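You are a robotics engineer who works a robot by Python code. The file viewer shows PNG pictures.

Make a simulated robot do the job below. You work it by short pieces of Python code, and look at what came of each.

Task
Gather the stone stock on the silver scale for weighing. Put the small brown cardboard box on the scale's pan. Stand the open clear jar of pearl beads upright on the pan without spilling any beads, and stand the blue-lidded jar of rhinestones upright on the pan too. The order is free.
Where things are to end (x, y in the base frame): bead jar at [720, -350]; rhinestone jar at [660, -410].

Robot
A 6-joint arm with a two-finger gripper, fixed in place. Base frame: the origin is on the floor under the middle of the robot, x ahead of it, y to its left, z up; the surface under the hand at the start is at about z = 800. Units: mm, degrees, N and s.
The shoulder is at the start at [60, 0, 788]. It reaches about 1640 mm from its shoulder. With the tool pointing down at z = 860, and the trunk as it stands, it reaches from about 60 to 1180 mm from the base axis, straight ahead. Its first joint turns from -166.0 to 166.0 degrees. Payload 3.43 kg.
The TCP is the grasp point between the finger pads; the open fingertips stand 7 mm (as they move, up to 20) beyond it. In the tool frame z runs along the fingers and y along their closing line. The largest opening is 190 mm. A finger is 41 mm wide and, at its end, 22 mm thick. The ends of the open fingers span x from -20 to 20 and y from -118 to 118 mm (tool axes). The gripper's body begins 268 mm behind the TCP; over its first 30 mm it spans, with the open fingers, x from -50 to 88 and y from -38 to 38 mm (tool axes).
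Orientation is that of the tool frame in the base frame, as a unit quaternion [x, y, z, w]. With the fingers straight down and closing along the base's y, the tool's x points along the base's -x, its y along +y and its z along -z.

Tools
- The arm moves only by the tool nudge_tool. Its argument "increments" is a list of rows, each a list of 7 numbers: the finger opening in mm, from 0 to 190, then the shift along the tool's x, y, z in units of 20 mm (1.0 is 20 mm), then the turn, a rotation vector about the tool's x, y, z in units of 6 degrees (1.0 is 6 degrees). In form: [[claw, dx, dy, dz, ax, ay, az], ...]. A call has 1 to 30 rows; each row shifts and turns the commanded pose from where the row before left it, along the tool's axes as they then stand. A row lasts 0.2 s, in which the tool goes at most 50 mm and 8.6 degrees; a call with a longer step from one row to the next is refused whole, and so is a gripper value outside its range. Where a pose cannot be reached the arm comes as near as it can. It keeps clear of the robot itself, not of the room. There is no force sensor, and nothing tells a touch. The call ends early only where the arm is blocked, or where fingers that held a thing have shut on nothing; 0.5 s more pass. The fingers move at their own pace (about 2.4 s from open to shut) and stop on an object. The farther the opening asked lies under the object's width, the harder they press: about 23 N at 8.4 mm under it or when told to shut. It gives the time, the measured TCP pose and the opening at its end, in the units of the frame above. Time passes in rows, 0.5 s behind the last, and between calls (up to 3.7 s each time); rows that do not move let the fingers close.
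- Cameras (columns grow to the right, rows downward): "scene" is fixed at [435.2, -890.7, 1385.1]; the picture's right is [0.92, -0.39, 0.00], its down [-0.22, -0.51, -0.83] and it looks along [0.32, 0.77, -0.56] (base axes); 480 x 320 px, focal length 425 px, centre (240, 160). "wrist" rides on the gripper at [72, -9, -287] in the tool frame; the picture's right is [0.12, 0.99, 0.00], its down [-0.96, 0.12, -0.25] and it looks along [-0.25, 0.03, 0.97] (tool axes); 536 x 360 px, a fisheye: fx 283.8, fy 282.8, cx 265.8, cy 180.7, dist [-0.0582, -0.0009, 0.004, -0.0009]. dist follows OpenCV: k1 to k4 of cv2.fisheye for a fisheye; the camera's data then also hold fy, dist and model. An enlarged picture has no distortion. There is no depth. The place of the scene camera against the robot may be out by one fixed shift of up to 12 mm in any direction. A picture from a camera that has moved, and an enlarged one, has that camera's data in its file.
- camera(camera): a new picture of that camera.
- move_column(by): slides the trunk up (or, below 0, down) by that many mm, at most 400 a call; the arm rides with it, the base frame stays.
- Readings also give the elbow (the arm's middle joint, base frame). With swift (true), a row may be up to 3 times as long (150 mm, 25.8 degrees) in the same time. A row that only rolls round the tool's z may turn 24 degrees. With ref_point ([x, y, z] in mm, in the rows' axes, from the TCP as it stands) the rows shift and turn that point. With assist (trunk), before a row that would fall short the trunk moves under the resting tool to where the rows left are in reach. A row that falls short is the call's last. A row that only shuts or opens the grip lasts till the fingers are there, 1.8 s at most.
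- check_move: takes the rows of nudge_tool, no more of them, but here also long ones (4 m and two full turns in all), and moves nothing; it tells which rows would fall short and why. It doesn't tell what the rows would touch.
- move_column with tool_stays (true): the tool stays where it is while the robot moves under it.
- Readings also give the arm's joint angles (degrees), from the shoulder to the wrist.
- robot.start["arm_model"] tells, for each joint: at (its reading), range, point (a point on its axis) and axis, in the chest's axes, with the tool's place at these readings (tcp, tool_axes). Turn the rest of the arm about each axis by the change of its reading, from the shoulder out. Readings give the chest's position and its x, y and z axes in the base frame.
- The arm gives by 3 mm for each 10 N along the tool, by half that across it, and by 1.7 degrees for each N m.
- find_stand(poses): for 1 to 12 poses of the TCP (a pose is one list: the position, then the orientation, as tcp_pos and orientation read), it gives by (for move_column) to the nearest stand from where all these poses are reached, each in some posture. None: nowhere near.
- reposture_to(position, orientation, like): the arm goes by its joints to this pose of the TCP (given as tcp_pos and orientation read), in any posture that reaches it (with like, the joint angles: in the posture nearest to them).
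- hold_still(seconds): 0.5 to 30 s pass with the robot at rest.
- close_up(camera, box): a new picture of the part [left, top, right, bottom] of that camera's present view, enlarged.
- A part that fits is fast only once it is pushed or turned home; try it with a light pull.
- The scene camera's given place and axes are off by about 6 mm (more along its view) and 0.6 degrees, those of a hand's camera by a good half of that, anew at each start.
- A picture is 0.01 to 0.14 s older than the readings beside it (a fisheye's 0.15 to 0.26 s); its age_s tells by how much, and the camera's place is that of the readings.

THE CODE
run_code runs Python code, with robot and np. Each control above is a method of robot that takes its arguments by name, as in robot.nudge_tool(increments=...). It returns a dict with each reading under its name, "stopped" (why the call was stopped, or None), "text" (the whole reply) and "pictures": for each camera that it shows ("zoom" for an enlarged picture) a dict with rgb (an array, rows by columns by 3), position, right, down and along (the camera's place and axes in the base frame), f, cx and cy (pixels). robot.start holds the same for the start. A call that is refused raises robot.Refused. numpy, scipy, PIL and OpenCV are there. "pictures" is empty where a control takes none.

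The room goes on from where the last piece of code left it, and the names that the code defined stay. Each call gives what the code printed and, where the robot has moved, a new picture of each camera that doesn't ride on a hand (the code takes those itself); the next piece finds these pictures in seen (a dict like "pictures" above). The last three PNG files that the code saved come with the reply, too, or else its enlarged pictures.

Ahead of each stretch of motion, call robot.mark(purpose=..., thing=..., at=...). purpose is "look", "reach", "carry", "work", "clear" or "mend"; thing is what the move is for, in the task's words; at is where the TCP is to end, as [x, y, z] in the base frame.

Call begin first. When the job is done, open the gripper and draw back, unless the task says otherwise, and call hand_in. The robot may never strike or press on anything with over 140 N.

Request:
begin()

```text
The code runs in /workdir/runs/start0.
clock: 0.0
tcp_pos: [782.9, -172.5, 1075.4]
orientation: [0.001, 1.0, 0.0, 0.001]
width: 190.0
joint angles: [13.4, 15.0, 0.0, 76.9, 0.0, 88.1, -13.4]
elbow: [285.7, -54.3, 1459.7]
trunk travel left (down, up): [-163.0, 77.0]
chest position: [0.2, -0.4, 788.8]
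chest axes: [[1.0, 0.0002, -0.0001], [-0.0002, 1.0, 0.0], [0.0001, 0.0, 1.0]]
at 0 s; pictures: scene
```

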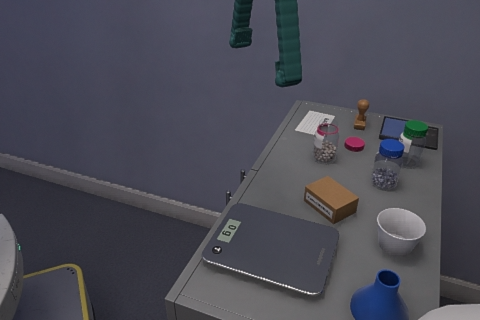

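```python
from PIL import Image
print({k:v for k,v in robot.start.items() if k not in('pictures',)})
def save(p,name,scale=1):
    im=Image.fromarray(np.asarray(p['rgb']).astype(np.uint8))
    if scale!=1: im=im.resize((int(im.width*scale),int(im.height*scale)),Image.LANCZOS)
    im.save(name)
def meta(p): return {k:v for k,v in p.items() if k!='rgb'}
S0=robot.start['pictures']['scene'];print(meta(S0))
W0=robot.camera(camera='wrist')['pictures']['wrist'];print(meta(W0))
save(W0,'w0.png',2)
Z0=robot.close_up(camera='scene',box=[180,80,480,320])['pictures']['zoom'];print(meta(Z0),Z0['rgb'].shape)
save(Z0,'z0.png')
```

```text
{'stopped': None, 'text': 'clock: 0.0\ntcp_pos: [782.9, -172.5, 1075.4]\norientation: [0.001, 1.0, 0.0, 0.001]\nwidth: 190.0\njoint angles: [13.4, 15.0, 0.0, 76.9, 0.0, 88.1, -13.4]\nelbow: [285.7, -54.3, 1459.7]\ntrunk travel left (down, up): [-163.0, 77.0]\nchest position: [0.2, -0.4, 788.8]\nchest axes: [[1.0, 0.0002, -0.0001], [-0.0002, 1.0, 0.0], [0.0001, 0.0, 1.0]]', 'clock': 0.0, 'tcp_pos': [782.9, -172.5, 1075.4], 'orientation': [0.001, 1.0, 0.0, 0.001], 'width': 190.0, 'joint angles': [13.4, 15.0, 0.0, 76.9, 0.0, 88.1, -13.4], 'elbow': [285.7, -54.3, 1459.7], 'trunk travel left (down, up)': [-163.0, 77.0], 'chest position': [0.2, -0.4, 788.8], 'chest axes': [[1.0, 0.0002, -0.0001], [-0.0002, 1.0, 0.0], [0.0001, 0.0, 1.0]], 'arm_model': {'at': [13.42, 15.01, 0.0, 76.91, 0.0, 88.08, -13.43], 'range': [[-164.0, 164.0], [-84.0, 118.0], [0.0, 0.0], [2.0, 147.0], [-164.0, 164.0], [-115.0, 115.0], [-172.0, 172.0]], 'point': [[60.0, 0.0, -214.3], [59.9, 0.0, 0.1], [113.4, -12.7, 205.1], [282.9, -53.2, 671.2], [443.8, -91.6, 713.3], [782.6, -172.4, 701.7], [782.6, -172.4, 631.7]], 'axis': [[0.0001, 0.0, -1.0], [0.232, 0.9727, 0.0], [0.0, 0.0, 0.0], [0.232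, 0.9727, 0.0], [0.9722, -0.2319, -0.0334], [0.232, 0.9727, 0.0], [0.0001, 0.0, -1.0]], 'slides': [False, False, False, False, False, False, False], 'tcp': [782.6, -172.4, 286.7], 'tool_axes': [[-1.0, -0.0003, -0.0001], [-0.0003, 1.0, 0.0], [0.0001, 0.0, -1.0]]}}
{'position': array([ 435.2, -890.7, 1385.1]), 'right': array([ 0.9214, -0.3886,  0.    ]), 'down': array([-0.2158, -0.5118, -0.8315]), 'along': array([ 0.3231,  0.7662, -0.5555]), 'f': 425.1, 'cx': 240.0, 'cy': 160.0, 'age_s': 0.114}
{'position': array([ 709.9, -181.5, 1362.1]), 'right': array([-1.202e-01,  9.927e-01,  3.000e-04]), 'down': array([0.9619, 0.1164, 0.2471]), 'along': array([ 0.2453,  0.03  , -0.969 ]), 'f': 283.8, 'cx': 265.8, 'cy': 180.7, 'fy': 282.8, 'dist': array([-0.0582, -0.0009,  0.004 , -0.0009]), 'model': 'fisheye', 'age_s': 0.21}
{'position': array([ 435.2, -890.7, 1385.1]), 'right': array([ 0.9214, -0.3886,  0.    ]), 'down': array([-0.2158, -0.5118, -0.8315]), 'along': array([ 0.3231,  0.7662, -0.5555]), 'f': 566.8, 'cx': 160.0, 'cy': 106.7, 'age_s': 0.114} (320, 480, 3)
at 0 s; pictures: w0.png, z0.png
```

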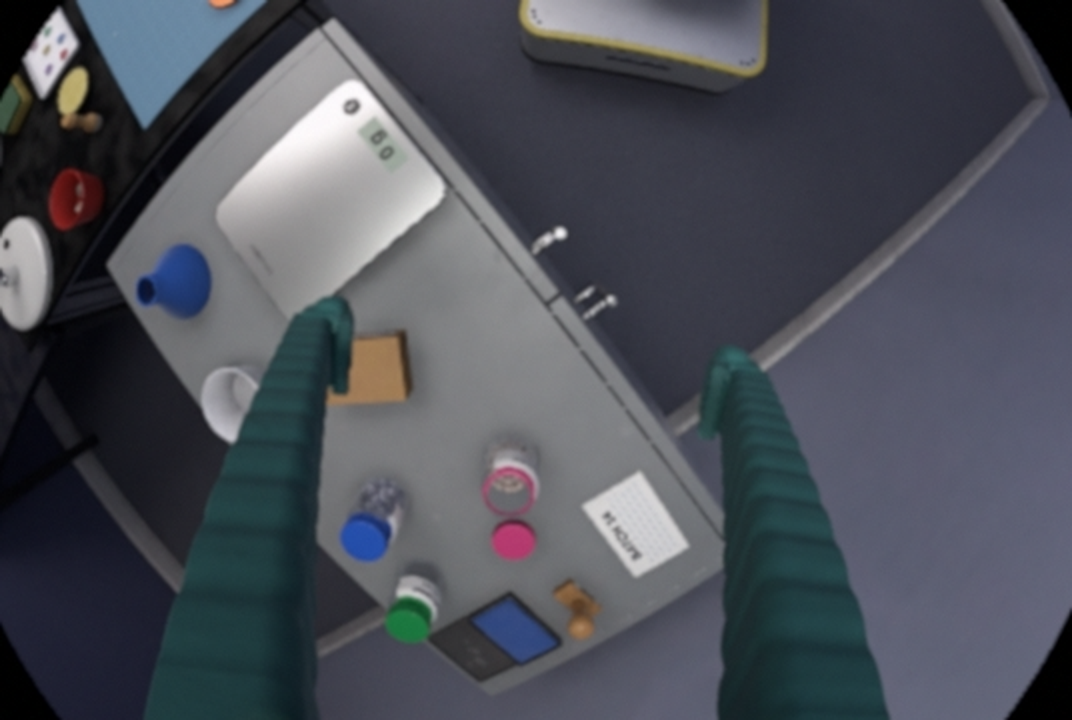

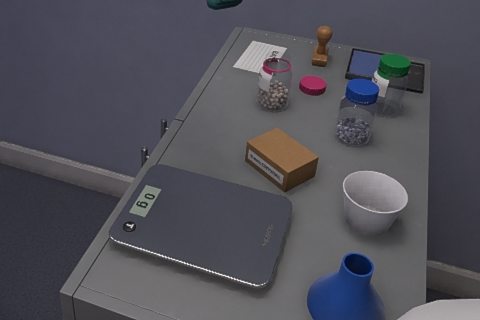

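```python
def zoom(cam,box,name,scale=2):
    z=robot.close_up(camera=cam,box=box)['pictures']['zoom'];save(z,name,scale);print(name,meta(z),z['rgb'].shape);return z
Z1=zoom('scene',[300,105,435,195],'z1.png')
Z2=zoom('scene',[290,165,380,225],'z2.png')
Z3=zoom('scene',[195,195,354,301],'z3.png')
```

```text
z1.png {'position': array([ 435.2, -890.7, 1385.1]), 'right': array([ 0.9214, -0.3886,  0.    ]), 'down': array([-0.2158, -0.5118, -0.8315]), 'along': array([ 0.3231,  0.7662, -0.5555]), 'f': 1511.5, 'cx': -213.3, 'cy': 195.6, 'age_s': 0.114} (320, 480, 3)
z2.png {'position': array([ 435.2, -890.7, 1385.1]), 'right': array([ 0.9214, -0.3886,  0.    ]), 'down': array([-0.2158, -0.5118, -0.8315]), 'along': array([ 0.3231,  0.7662, -0.5555]), 'f': 2267.3, 'cx': -266.7, 'cy': -26.7, 'age_s': 0.114} (320, 480, 3)
z3.png {'position': array([ 435.2, -890.7, 1385.1]), 'right': array([ 0.9214, -0.3886,  0.    ]), 'down': array([-0.2158, -0.5118, -0.8315]), 'along': array([ 0.3231,  0.7662, -0.5555]), 'f': 1283.4, 'cx': 135.8, 'cy': -105.7, 'age_s': 0.114} (320, 480, 3)
at 0 s; pictures: z1.png, z2.png, z3.png
```

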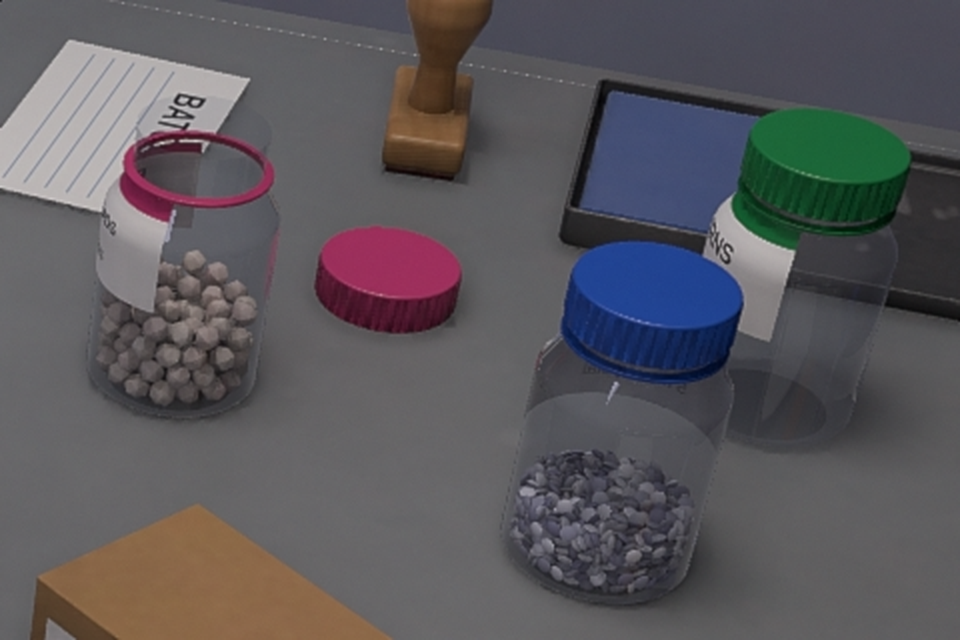

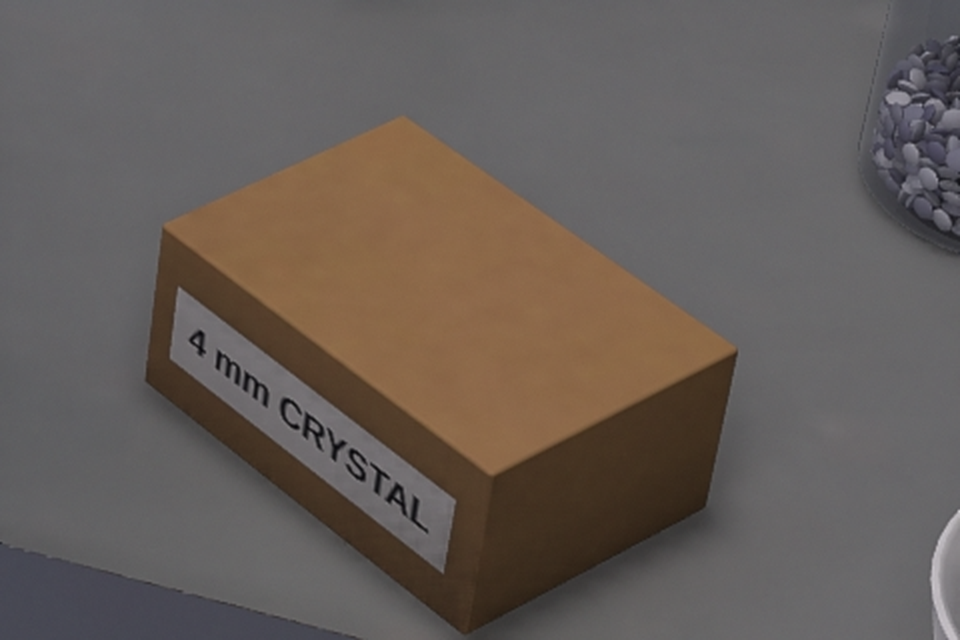

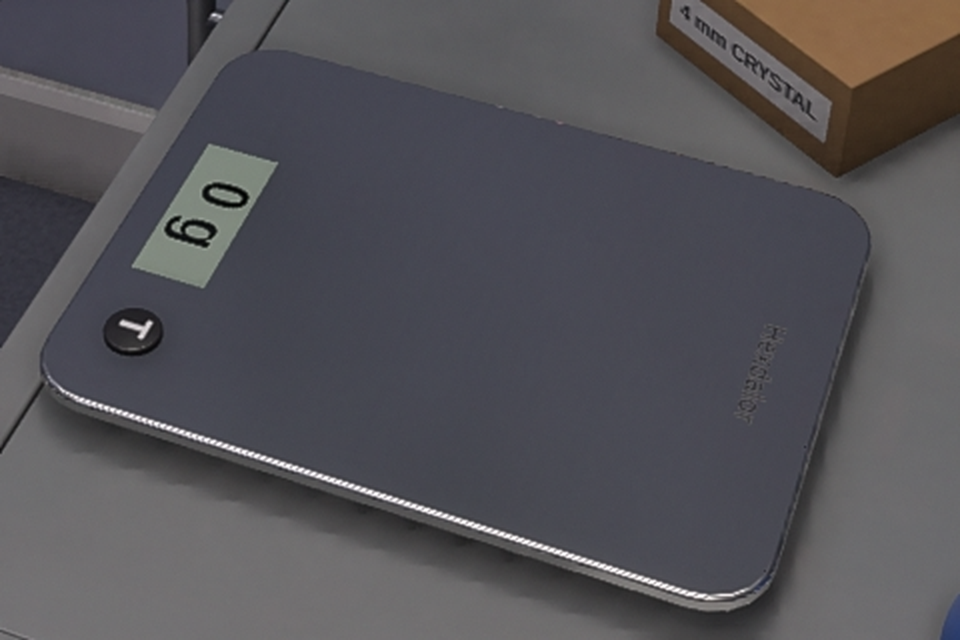

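```python
V1=zoom('wrist',[155,215,320,325],'v1.png')
V2=zoom('wrist',[140,150,230,210],'v2.png')
V3=zoom('wrist',[70,30,280,170],'v3.png')
```

```text
v1.png {'position': array([ 709.9, -181.5, 1362.1]), 'right': array([-1.202e-01,  9.927e-01,  3.000e-04]), 'down': array([0.9619, 0.1164, 0.2471]), 'along': array([ 0.2453,  0.03  , -0.969 ]), 'f': 779.3, 'cx': 366.4, 'cy': -19.6, 'age_s': 0.21} (536, 536, 3)
v2.png {'position': array([ 709.9, -181.5, 1362.1]), 'right': array([-1.202e-01,  9.927e-01,  3.000e-04]), 'down': array([0.9619, 0.1164, 0.2471]), 'along': array([ 0.2453,  0.03  , -0.969 ]), 'f': 1503.7, 'cx': 726.8, 'cy': 271.8, 'age_s': 0.21} (536, 536, 3)
v3.png {'position': array([ 709.9, -181.5, 1362.1]), 'right': array([-1.202e-01,  9.927e-01,  3.000e-04]), 'down': array([0.9619, 0.1164, 0.2471]), 'along': array([ 0.2453,  0.03  , -0.969 ]), 'f': 493.9, 'cx': 507.9, 'cy': 473.3, 'age_s': 0.21} (536, 536, 3)
at 0 s; pictures: v1.png, v2.png, v3.png
```

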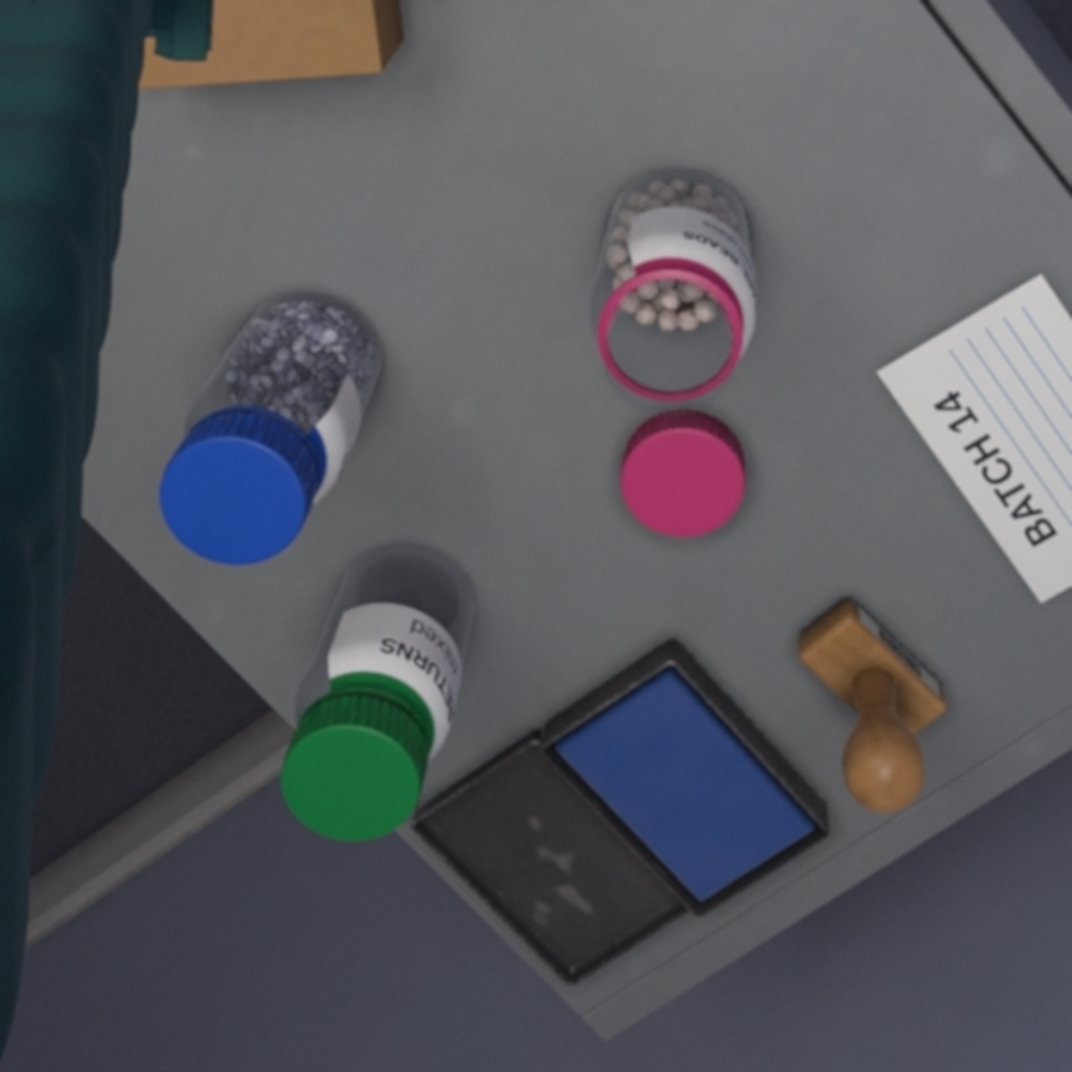

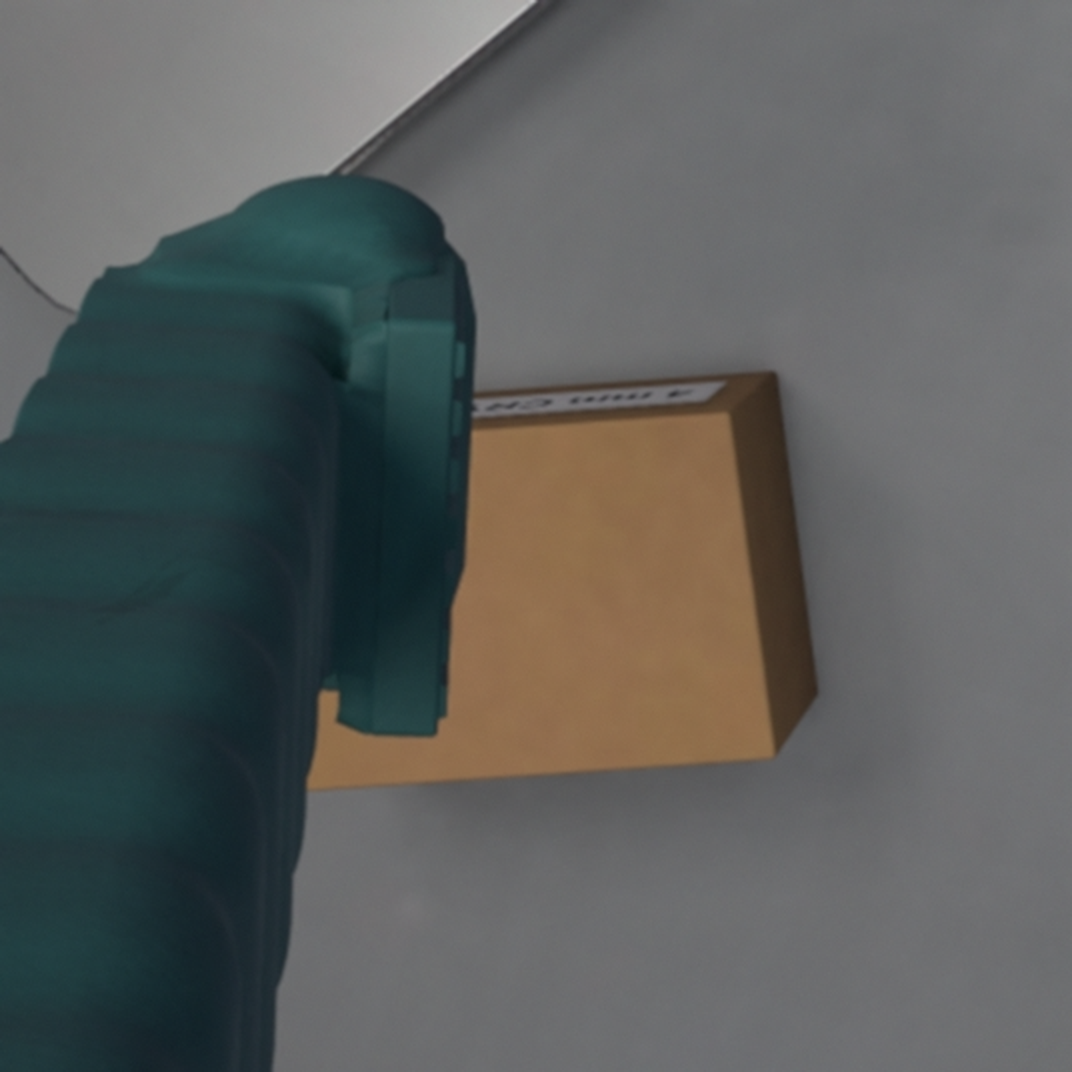

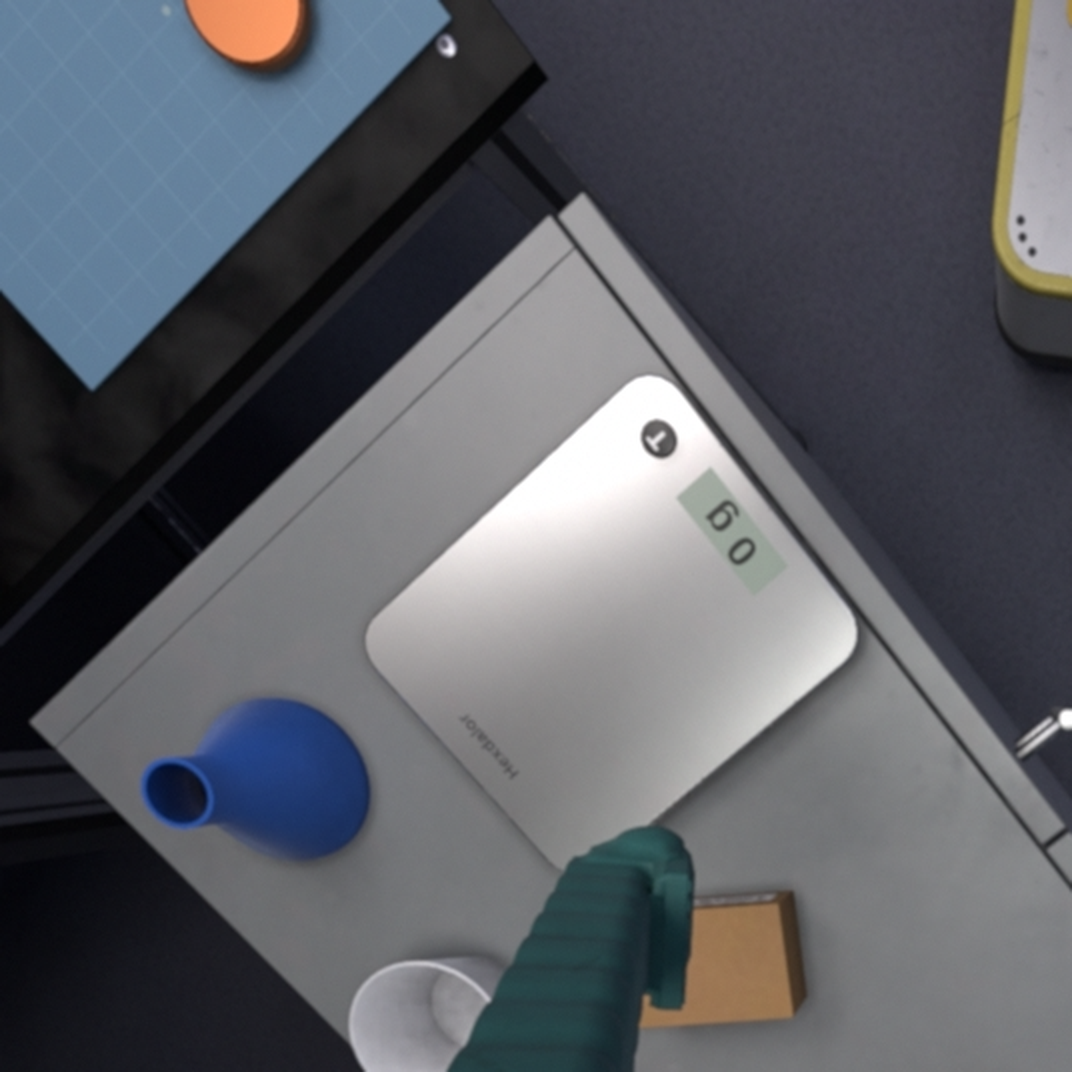

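```python
def ray(p,u,v,s=2):
    u/=s;v/=s
    d=np.array(p['along'])+np.array(p['right'])*(u-p['cx'])/p['f']+np.array(p['down'])*(v-p['cy'])/p.get('fy',p['f'])
    return np.array(p['position'],float),d/np.linalg.norm(d)
def tri(*rs):
    A=np.zeros((3,3));b=np.zeros(3)
    for o,d in rs:
        M=np.eye(3)-np.outer(d,d);A+=M;b+=M@o
    x=np.linalg.solve(A,b)
    return x,[float(np.linalg.norm(np.cross(x-o,d))) for o,d in rs]
def onz(r,z):
    o,d=r;return o+d*(z-o[2])/d[2]
def proj(p,X,s=2):
    q=np.asarray(X,float)-p['position'];z=q@p['along']
    return np.stack([(q@p['right'])/z*p['f']+p['cx'],(q@p['down'])/z*p['f']+p['cy']],-1)*s
np.set_printoptions(precision=1,suppress=True)
M={
'box top A(-x,+y)':((Z2,163,226),(V2,729,412)),
'box top B(+x,+y)':((Z2,404,116),(V2,775,757)),
'box bot A':((Z2,146,380),(V2,777,372)),
'blue lid top':((Z1,656,283),(V1,234,499)),
'green lid top':((Z1,828,147),(V1,352,783)),
'pink ring':((Z1,199,168),(V1,671,334)),
'pink lid':((Z1,389,265),(V1,683,483)),
'paper corner1':((Z1,69,40),(V1,1200,500)),
'paper corner2':((Z1,250,79),(V1,1042,603)),
'T':((Z3,133,329),(V3,658,439)),
'disp1':((Z3,209,144),(V3,787,566)),
'disp2':((Z3,279,163),(V3,757,594)),
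'disp3':((Z3,204,289),(V3,677,496)),
'disp4':((Z3,131,267),(V3,711,467)),
'pad':((Z1,609,92),(V1,671,666)),
}
for k,(a,b) in M.items():
    x,e=tri(ray(*a),ray(*b));print(k,x,np.round(e,1))
```

```text
box top A(-x,+y) [ 832.7 -294.2  848.9] [1.2 1.2]
box top B(+x,+y) [ 894.9 -282.1  849.6] [1.5 1.5]
box bot A [ 832.9 -294.1  810.4] [1. 1.]
blue lid top [1027.8 -309.2  910.4] [2.7 2.7]
green lid top [1134.3 -263.8  910.3] [2.3 2.3]
pink ring [ 958.9 -172.6  894.3] [1.9 1.9]
pink lid [1056.2 -159.3  826.9] [1.1 1.1]
paper corner1 [1044.    42.8  822.4] [2.7 2.7]
paper corner2 [1097.8   -9.7  819.6] [1.2 1.2]
T [ 609.5 -371.6  826.9] [0.1 0.1]
disp1 [ 660.7 -304.4  827.2] [0.2 0.2]
disp2 [ 677.3 -319.7  825.8] [1.2 1.2]
disp3 [ 635.  -362.3  825. ] [0.7 0.7]
disp4 [ 618.6 -345.5  825.3] [0.3 0.3]
pad [1120.6 -161.9  874.5] [17.2 17.2]
at 0 s; pictures: none, as the robot has not moved
```

```python
import cv2
def projany(p,X):
    q=np.asarray(X,float)-p['position']
    x=q@p['right'];y=q@p['down'];z=q@p['along']
    if p.get('model')=='fisheye':
        r=np.hypot(x,y);th=np.arctan2(r,z);k=p['dist']
        td=th*(1+k[0]*th**2+k[1]*th**4+k[2]*th**6+k[3]*th**8)
        return np.stack([p['f']*td*x/np.maximum(r,1e-9)+p['cx'],p['fy']*td*y/np.maximum(r,1e-9)+p['cy']],-1)
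    return np.stack([x/z*p['f']+p['cx'],y/z*p['f']+p['cy']],-1)
def ortho(p,z,x0,x1,y0,y1,k=2,grid=50):
    xs=np.arange(x0,x1,1/k);ys=np.arange(y1,y0,-1/k)
    X,Y=np.meshgrid(xs,ys);P=np.stack([X,Y,np.full_like(X,z)],-1)
    uv=(projany(p,P)-0.5).astype(np.float32)
    im=cv2.remap(np.asarray(p['rgb']).astype(np.uint8),uv[...,0],uv[...,1],cv2.INTER_CUBIC)
    f=lambda x,y:(int(round((x-x0)*k)),int(round((y1-y)*k)))
    for x in range(int(np.ceil(x0/grid)*grid),x1,grid):
        cv2.line(im,f(x,y0),f(x,y1),(255,255,0),1);cv2.putText(im,str(x),(f(x,y1)[0]+2,12),0,0.4,(255,255,0))
    for y in range(int(np.ceil(y0/grid)*grid),y1,grid):
        cv2.line(im,f(x0,y),f(x1,y),(255,255,0),1);cv2.putText(im,str(y),(2,f(x0,y)[1]-2),0,0.4,(255,255,0))
    return im,f
im,f=ortho(V3,826,520,960,-620,-220)
for c in [(720,-350),(660,-410)]: cv2.circle(im,f(*c),58,(255,0,0),1)
Image.fromarray(im).save('o1.png')
im,f=ortho(Z3,826,520,960,-620,-220)
for c in [(720,-350),(660,-410)]: cv2.circle(im,f(*c),58,(255,0,0),1)
Image.fromarray(im).save('o2.png')
for uv in [(163,226),(404,116),(738,350),(493,476)]: print(onz(ray(Z2,*uv),849))
for uv in [(146,380),(466,634),(706,508)]: print(onz(ray(Z2,*uv),810.4))
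Z4=zoom('scene',[200,0,335,90],'z4.png')
```

```text
[ 834.  -294.3  849. ]
[ 897.2 -281.3  849. ]
[ 914.  -369.7  849. ]
[ 851.3 -382.6  849. ]
[ 833.9 -294.2  810.4]
[ 851.3 -382.3  810.4]
[ 913.7 -370.   810.4]
z4.png {'position': array([ 435.2, -890.7, 1385.1]), 'right': array([ 0.9, -0.4,  0. ]), 'down': array([-0.2, -0.5, -0.8]), 'along': array([ 0.3,  0.8, -0.6]), 'f': 1511.5, 'cx': 142.2, 'cy': 568.9, 'age_s': 0.114} (320, 480, 3)
at 0 s; pictures: o1.png, o2.png, z4.png
```

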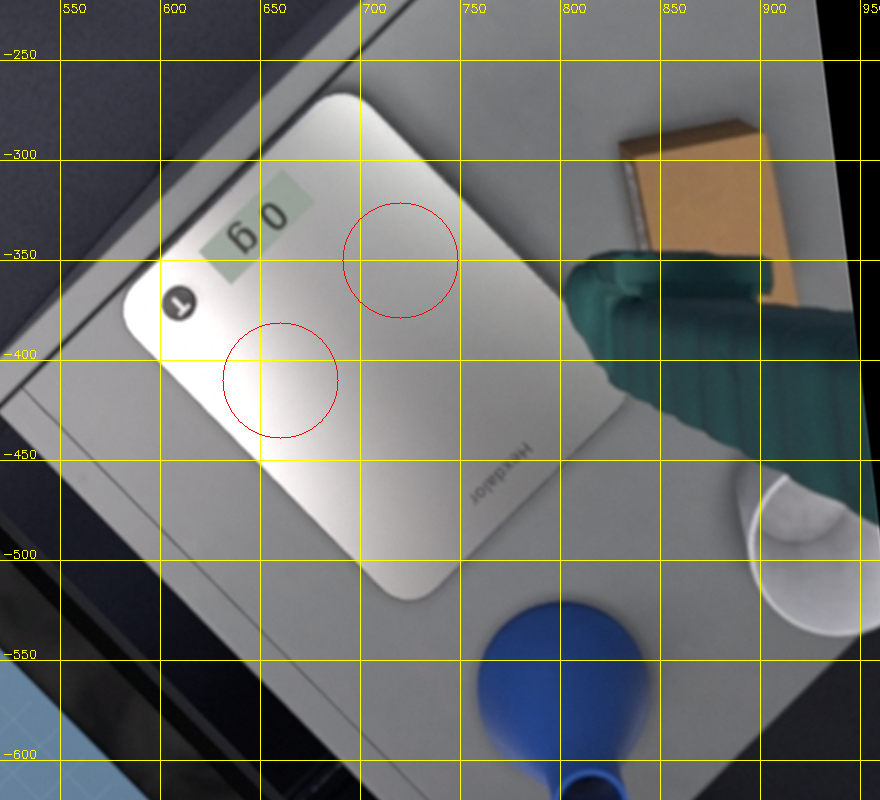

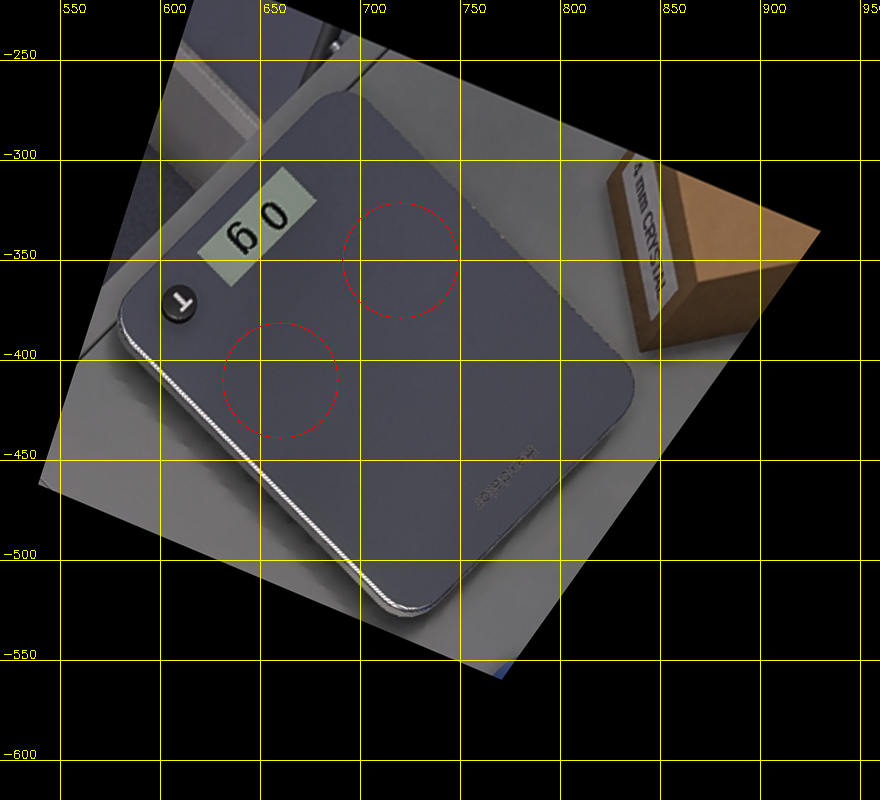

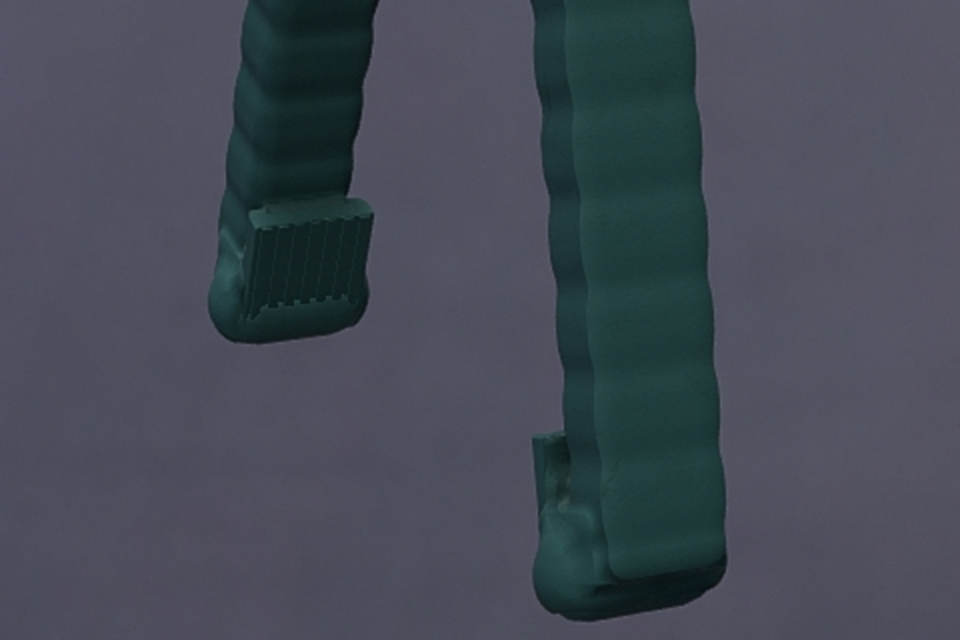

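```python
from scipy.spatial.transform import Rotation as Rot, Slerp
def Rdown(a):  # a: direction of closing line in the base xy plane (deg)
    y=np.array([np.cos(np.radians(a)),np.sin(np.radians(a)),0]);z=np.array([0,0,-1.]);return Rot.from_matrix(np.stack([np.cross(y,z),y,z],1))
state={'r':robot.start}
def pose(): return np.array(state['r']['tcp_pos'],float),Rot.from_quat(state['r']['orientation'])
def rounded(pts,rad):
    pts=[np.array(p,float) for p in pts];out=[pts[0]]
    for i in range(1,len(pts)-1):
        a,b,c=pts[i-1],pts[i],pts[i+1];r=rad[i-1] if hasattr(rad,'__len__') else rad
        la=np.linalg.norm(b-a);lc=np.linalg.norm(c-b)
        ra=min(r,la*(0.9 if i==1 else .5));rc=min(r,lc*(0.9 if i==len(pts)-2 else .5))
        p0=b+(a-b)/la*ra;p2=b+(c-b)/lc*rc
        for t in np.linspace(0,1,15): out.append((1-t)**2*p0+2*t*(1-t)*b+t*t*p2)
    out.append(pts[-1]);return np.array(out)
def plan(wps,yaw,w,vmax=42,acc=12,rad=40,turn=(0,1),w0=None,wspan=(0,1),start=None):
    p0,R0=start or pose();P=rounded([p0]+list(wps),rad)
    s=np.r_[0,np.cumsum(np.linalg.norm(np.diff(P,axis=0),axis=1))];L=s[-1]
    R1=Rdown(yaw) if not isinstance(yaw,Rot) else yaw
    sl=Slerp([0,1],Rot.concatenate([R0,R1]))
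    for n in range(1,61):
        v=np.minimum(vmax,acc*np.minimum(np.arange(n)+.5,n-np.arange(n)-.5))
        if v.sum()<L: continue
        fr=np.cumsum(v)/v.sum()
        t=np.clip((fr-turn[0])/(turn[1]-turn[0]),0,1)
        if np.max(np.diff(np.r_[0,t]))*np.degrees((R0.inv()*R1).magnitude())<8: break
    rows=[];p,R=p0,R0;path=[]
    for f_,t_ in zip(fr,t):
        q=np.array([np.interp(f_*L,s,P[:,k]) for k in range(3)]);Rq=sl([t_])[0]
        ww=w if w0 is None else w0+(w-w0)*np.clip((f_-wspan[0])/(wspan[1]-wspan[0]),0,1)
        rows.append([float(ww)]+[float(x) for x in R.inv().apply(q-p)/20]+[float(x) for x in np.degrees((R.inv()*Rq).as_rotvec())/6]);p,R=q,Rq;path.append(q)
    state['path']=np.array(path)
    return rows
def run(rows):
    r=robot.nudge_tool(increments=rows);state['r']=r;print(r['text']);print('stopped',r['stopped']);return r
def ony(r,y):
    o,d=r;return o+d*(y-o[1])/d[1]
for uv in [(256,228),(374,212),(250,318),(363,303)]: print('pad',ony(ray(Z4,*uv),-80))
def circ(p,c,r,z,im,col):
    a=np.linspace(0,2*np.pi,90);uv=proj(p,np.stack([c[0]+r*np.cos(a),c[1]+r*np.sin(a),np.full_like(a,z)],1))
    cv2.polylines(im,[np.round(uv).astype(np.int32)],False,col,1,cv2.LINE_AA)
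def big(p): return cv2.resize(np.asarray(p['rgb']).astype(np.uint8),None,fx=2,fy=2,interpolation=cv2.INTER_CUBIC)
im=big(Z1)
cb=onz(ray(Z1,656,283),910);cp=onz(ray(Z1,199,168),894);print(cb,cp)
for r,z in [(24,910),(28,880),(28,815)]: circ(Z1,cb,r,z,im,(255,255,0))
for r,z in [(22.5,894),(21,908),(27,880),(27,815)]: circ(Z1,cp,r,z,im,(255,255,0))
Image.fromarray(im).save('a.png')
rows=plan([[1027,-309,965]],115,100,w0=190)
print(len(rows));print(robot.check_move(increments=rows)['text'])
```

```text
pad [ 768.1  -80.  1117.2]
pad [ 805.7  -80.  1117.5]
pad [ 766.1  -80.  1090.9]
pad [ 802.6  -80.  1090.7]
[1032.3 -307.5  910. ] [ 961.7 -171.5  894. ]
11
every row is in reach
at 0 s; pictures: scene, a.png
```

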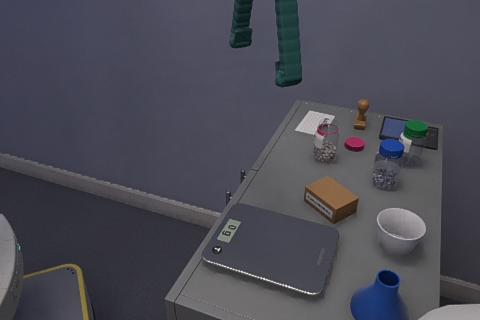

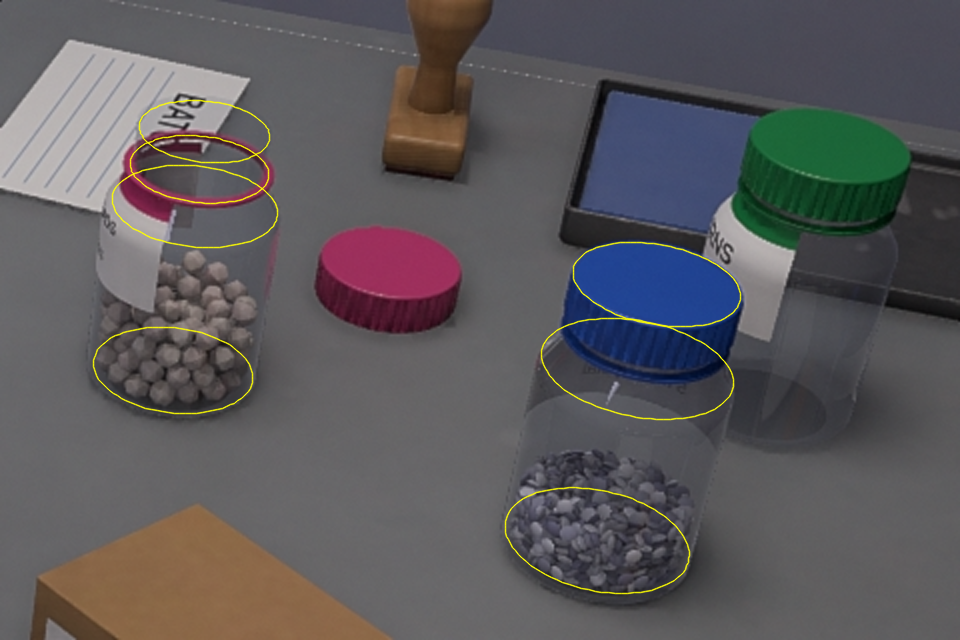

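```python
robot.mark(purpose='reach',thing='blue-lidded jar of rhinestones',at=[1030,-310,852])
r=run(plan([[1000,-293,1020],[1031,-311,962]],115,100,w0=190))
R_1=r
W1=robot.camera(camera='wrist')['pictures']['wrist'];save(W1,'w1.png',2)
V4=zoom('wrist',[176,100,356,280],'v4.png')
Z5=zoom('scene',[325,85,475,195],'z5.png')
```

```text
clock: 2.9
tcp_pos: [1031.3, -309.4, 959.9]
orientation: [-0.215, 0.977, 0.003, -0.002]
width: 101.2
joint angles: [17.7, 42.9, 0.0, 41.1, 0.1, 96.3, -42.6]
elbow: [552.2, -156.8, 1272.9]
joints allow a turn about the tool's z of: [210.0, -130.0]
trunk travel left (down, up): [-163.0, 77.0]
chest position: [0.2, -0.5, 788.8]
chest axes: [[1.0, 0.0, -0.0001], [0.0, 1.0, 0.0001], [0.0001, -0.0001, 1.0]]
stopped None
v4.png {'position': array([ 968.7, -349.7, 1247.4]), 'right': array([-0.5,  0.9,  0. ]), 'down': array([0.8, 0.5, 0.2]), 'along': array([ 0.2,  0.1, -1. ]), 'f': 769.1, 'cx': 267.3, 'cy': 237.7, 'age_s': 0.199} (536, 536, 3)
z5.png {'position': array([ 435.2, -890.7, 1385.1]), 'right': array([ 0.9, -0.4,  0. ]), 'down': array([-0.2, -0.5, -0.8]), 'along': array([ 0.3,  0.8, -0.6]), 'f': 1236.7, 'cx': -218.2, 'cy': 218.2, 'age_s': 0.07} (320, 480, 3)
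at 3 s; pictures: scene, w1.png, v4.png, z5.png
```

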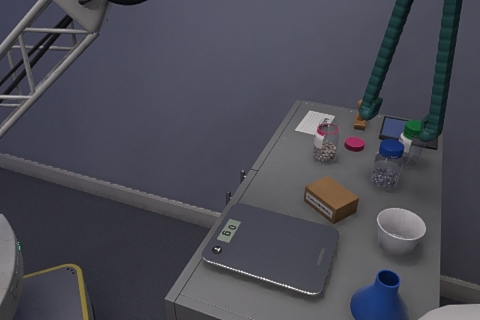

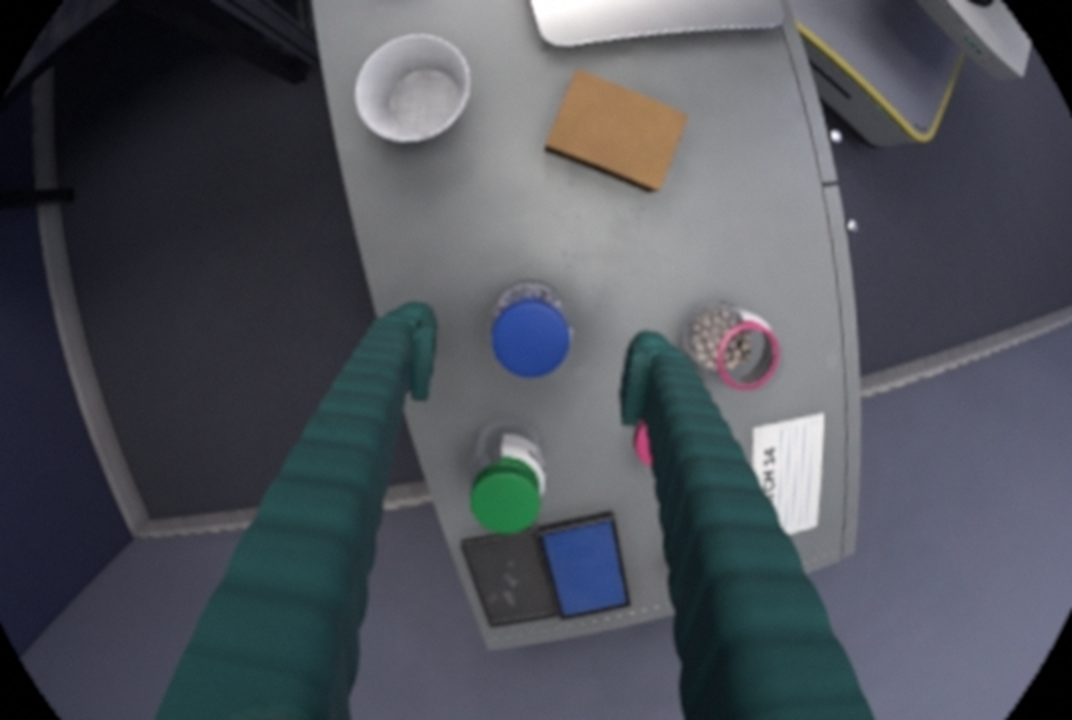

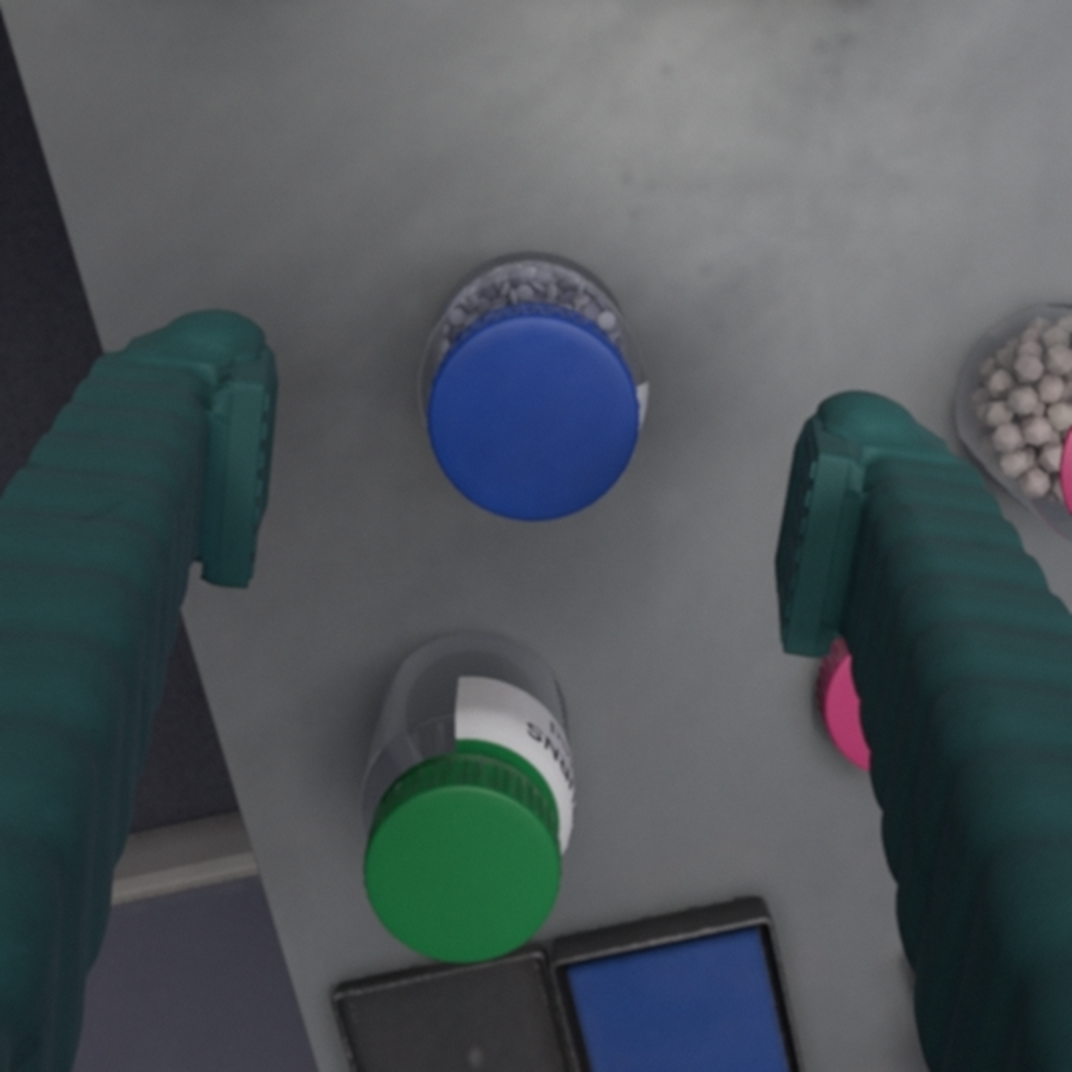

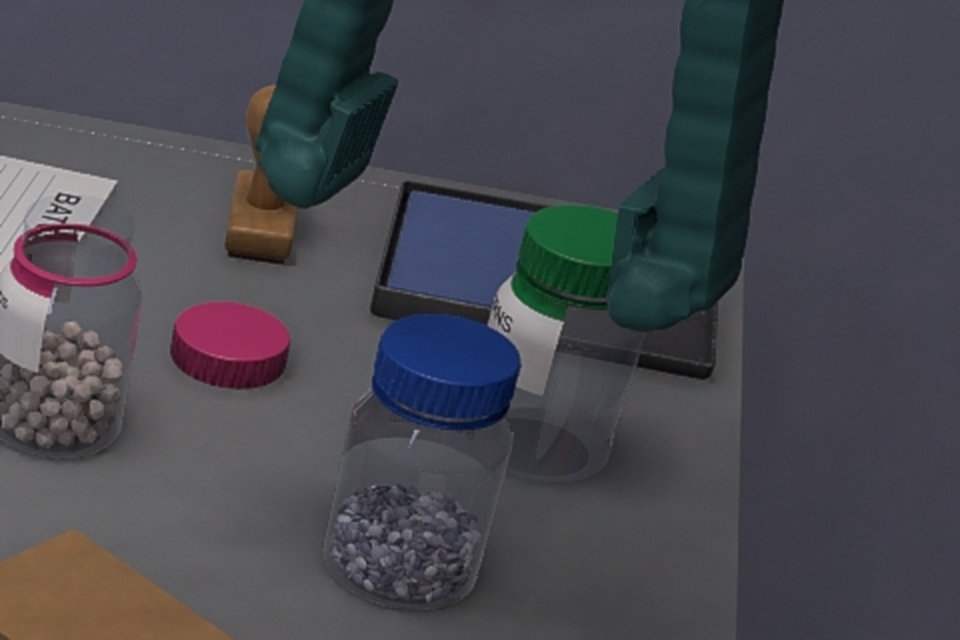

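```python
V5=zoom('wrist',[262,20,352,110],'v5.png')
V6=zoom('wrist',[310,140,440,270],'v6.png')
for k,a,b in [('blue',(V1,234,499),(V4,533,418)),('green',(V1,352,783),(V4,463,874))]:
    print(k,tri(ray(*a),ray(*b)))
```

```text
v5.png {'position': array([ 968.7, -349.7, 1247.4]), 'right': array([-0.5,  0.9,  0. ]), 'down': array([0.8, 0.5, 0.2]), 'along': array([ 0.2,  0.1, -1. ]), 'f': 1248.3, 'cx': 48.6, 'cy': 856.0, 'age_s': 0.199} (536, 536, 3)
v6.png {'position': array([ 968.7, -349.7, 1247.4]), 'right': array([-0.5,  0.9,  0. ]), 'down': array([0.8, 0.5, 0.2]), 'along': array([ 0.2,  0.1, -1. ]), 'f': 881.4, 'cx': -139.0, 'cy': 169.9, 'age_s': 0.199} (536, 536, 3)
blue (array([1030.6, -309.9,  902.4]), [0.45967991791937135, 0.45967991791946117])
green (array([1137.3, -264. ,  903.8]), [0.11795310351846362, 0.11795310351840893])
at 3 s; pictures: v5.png, v6.png
```

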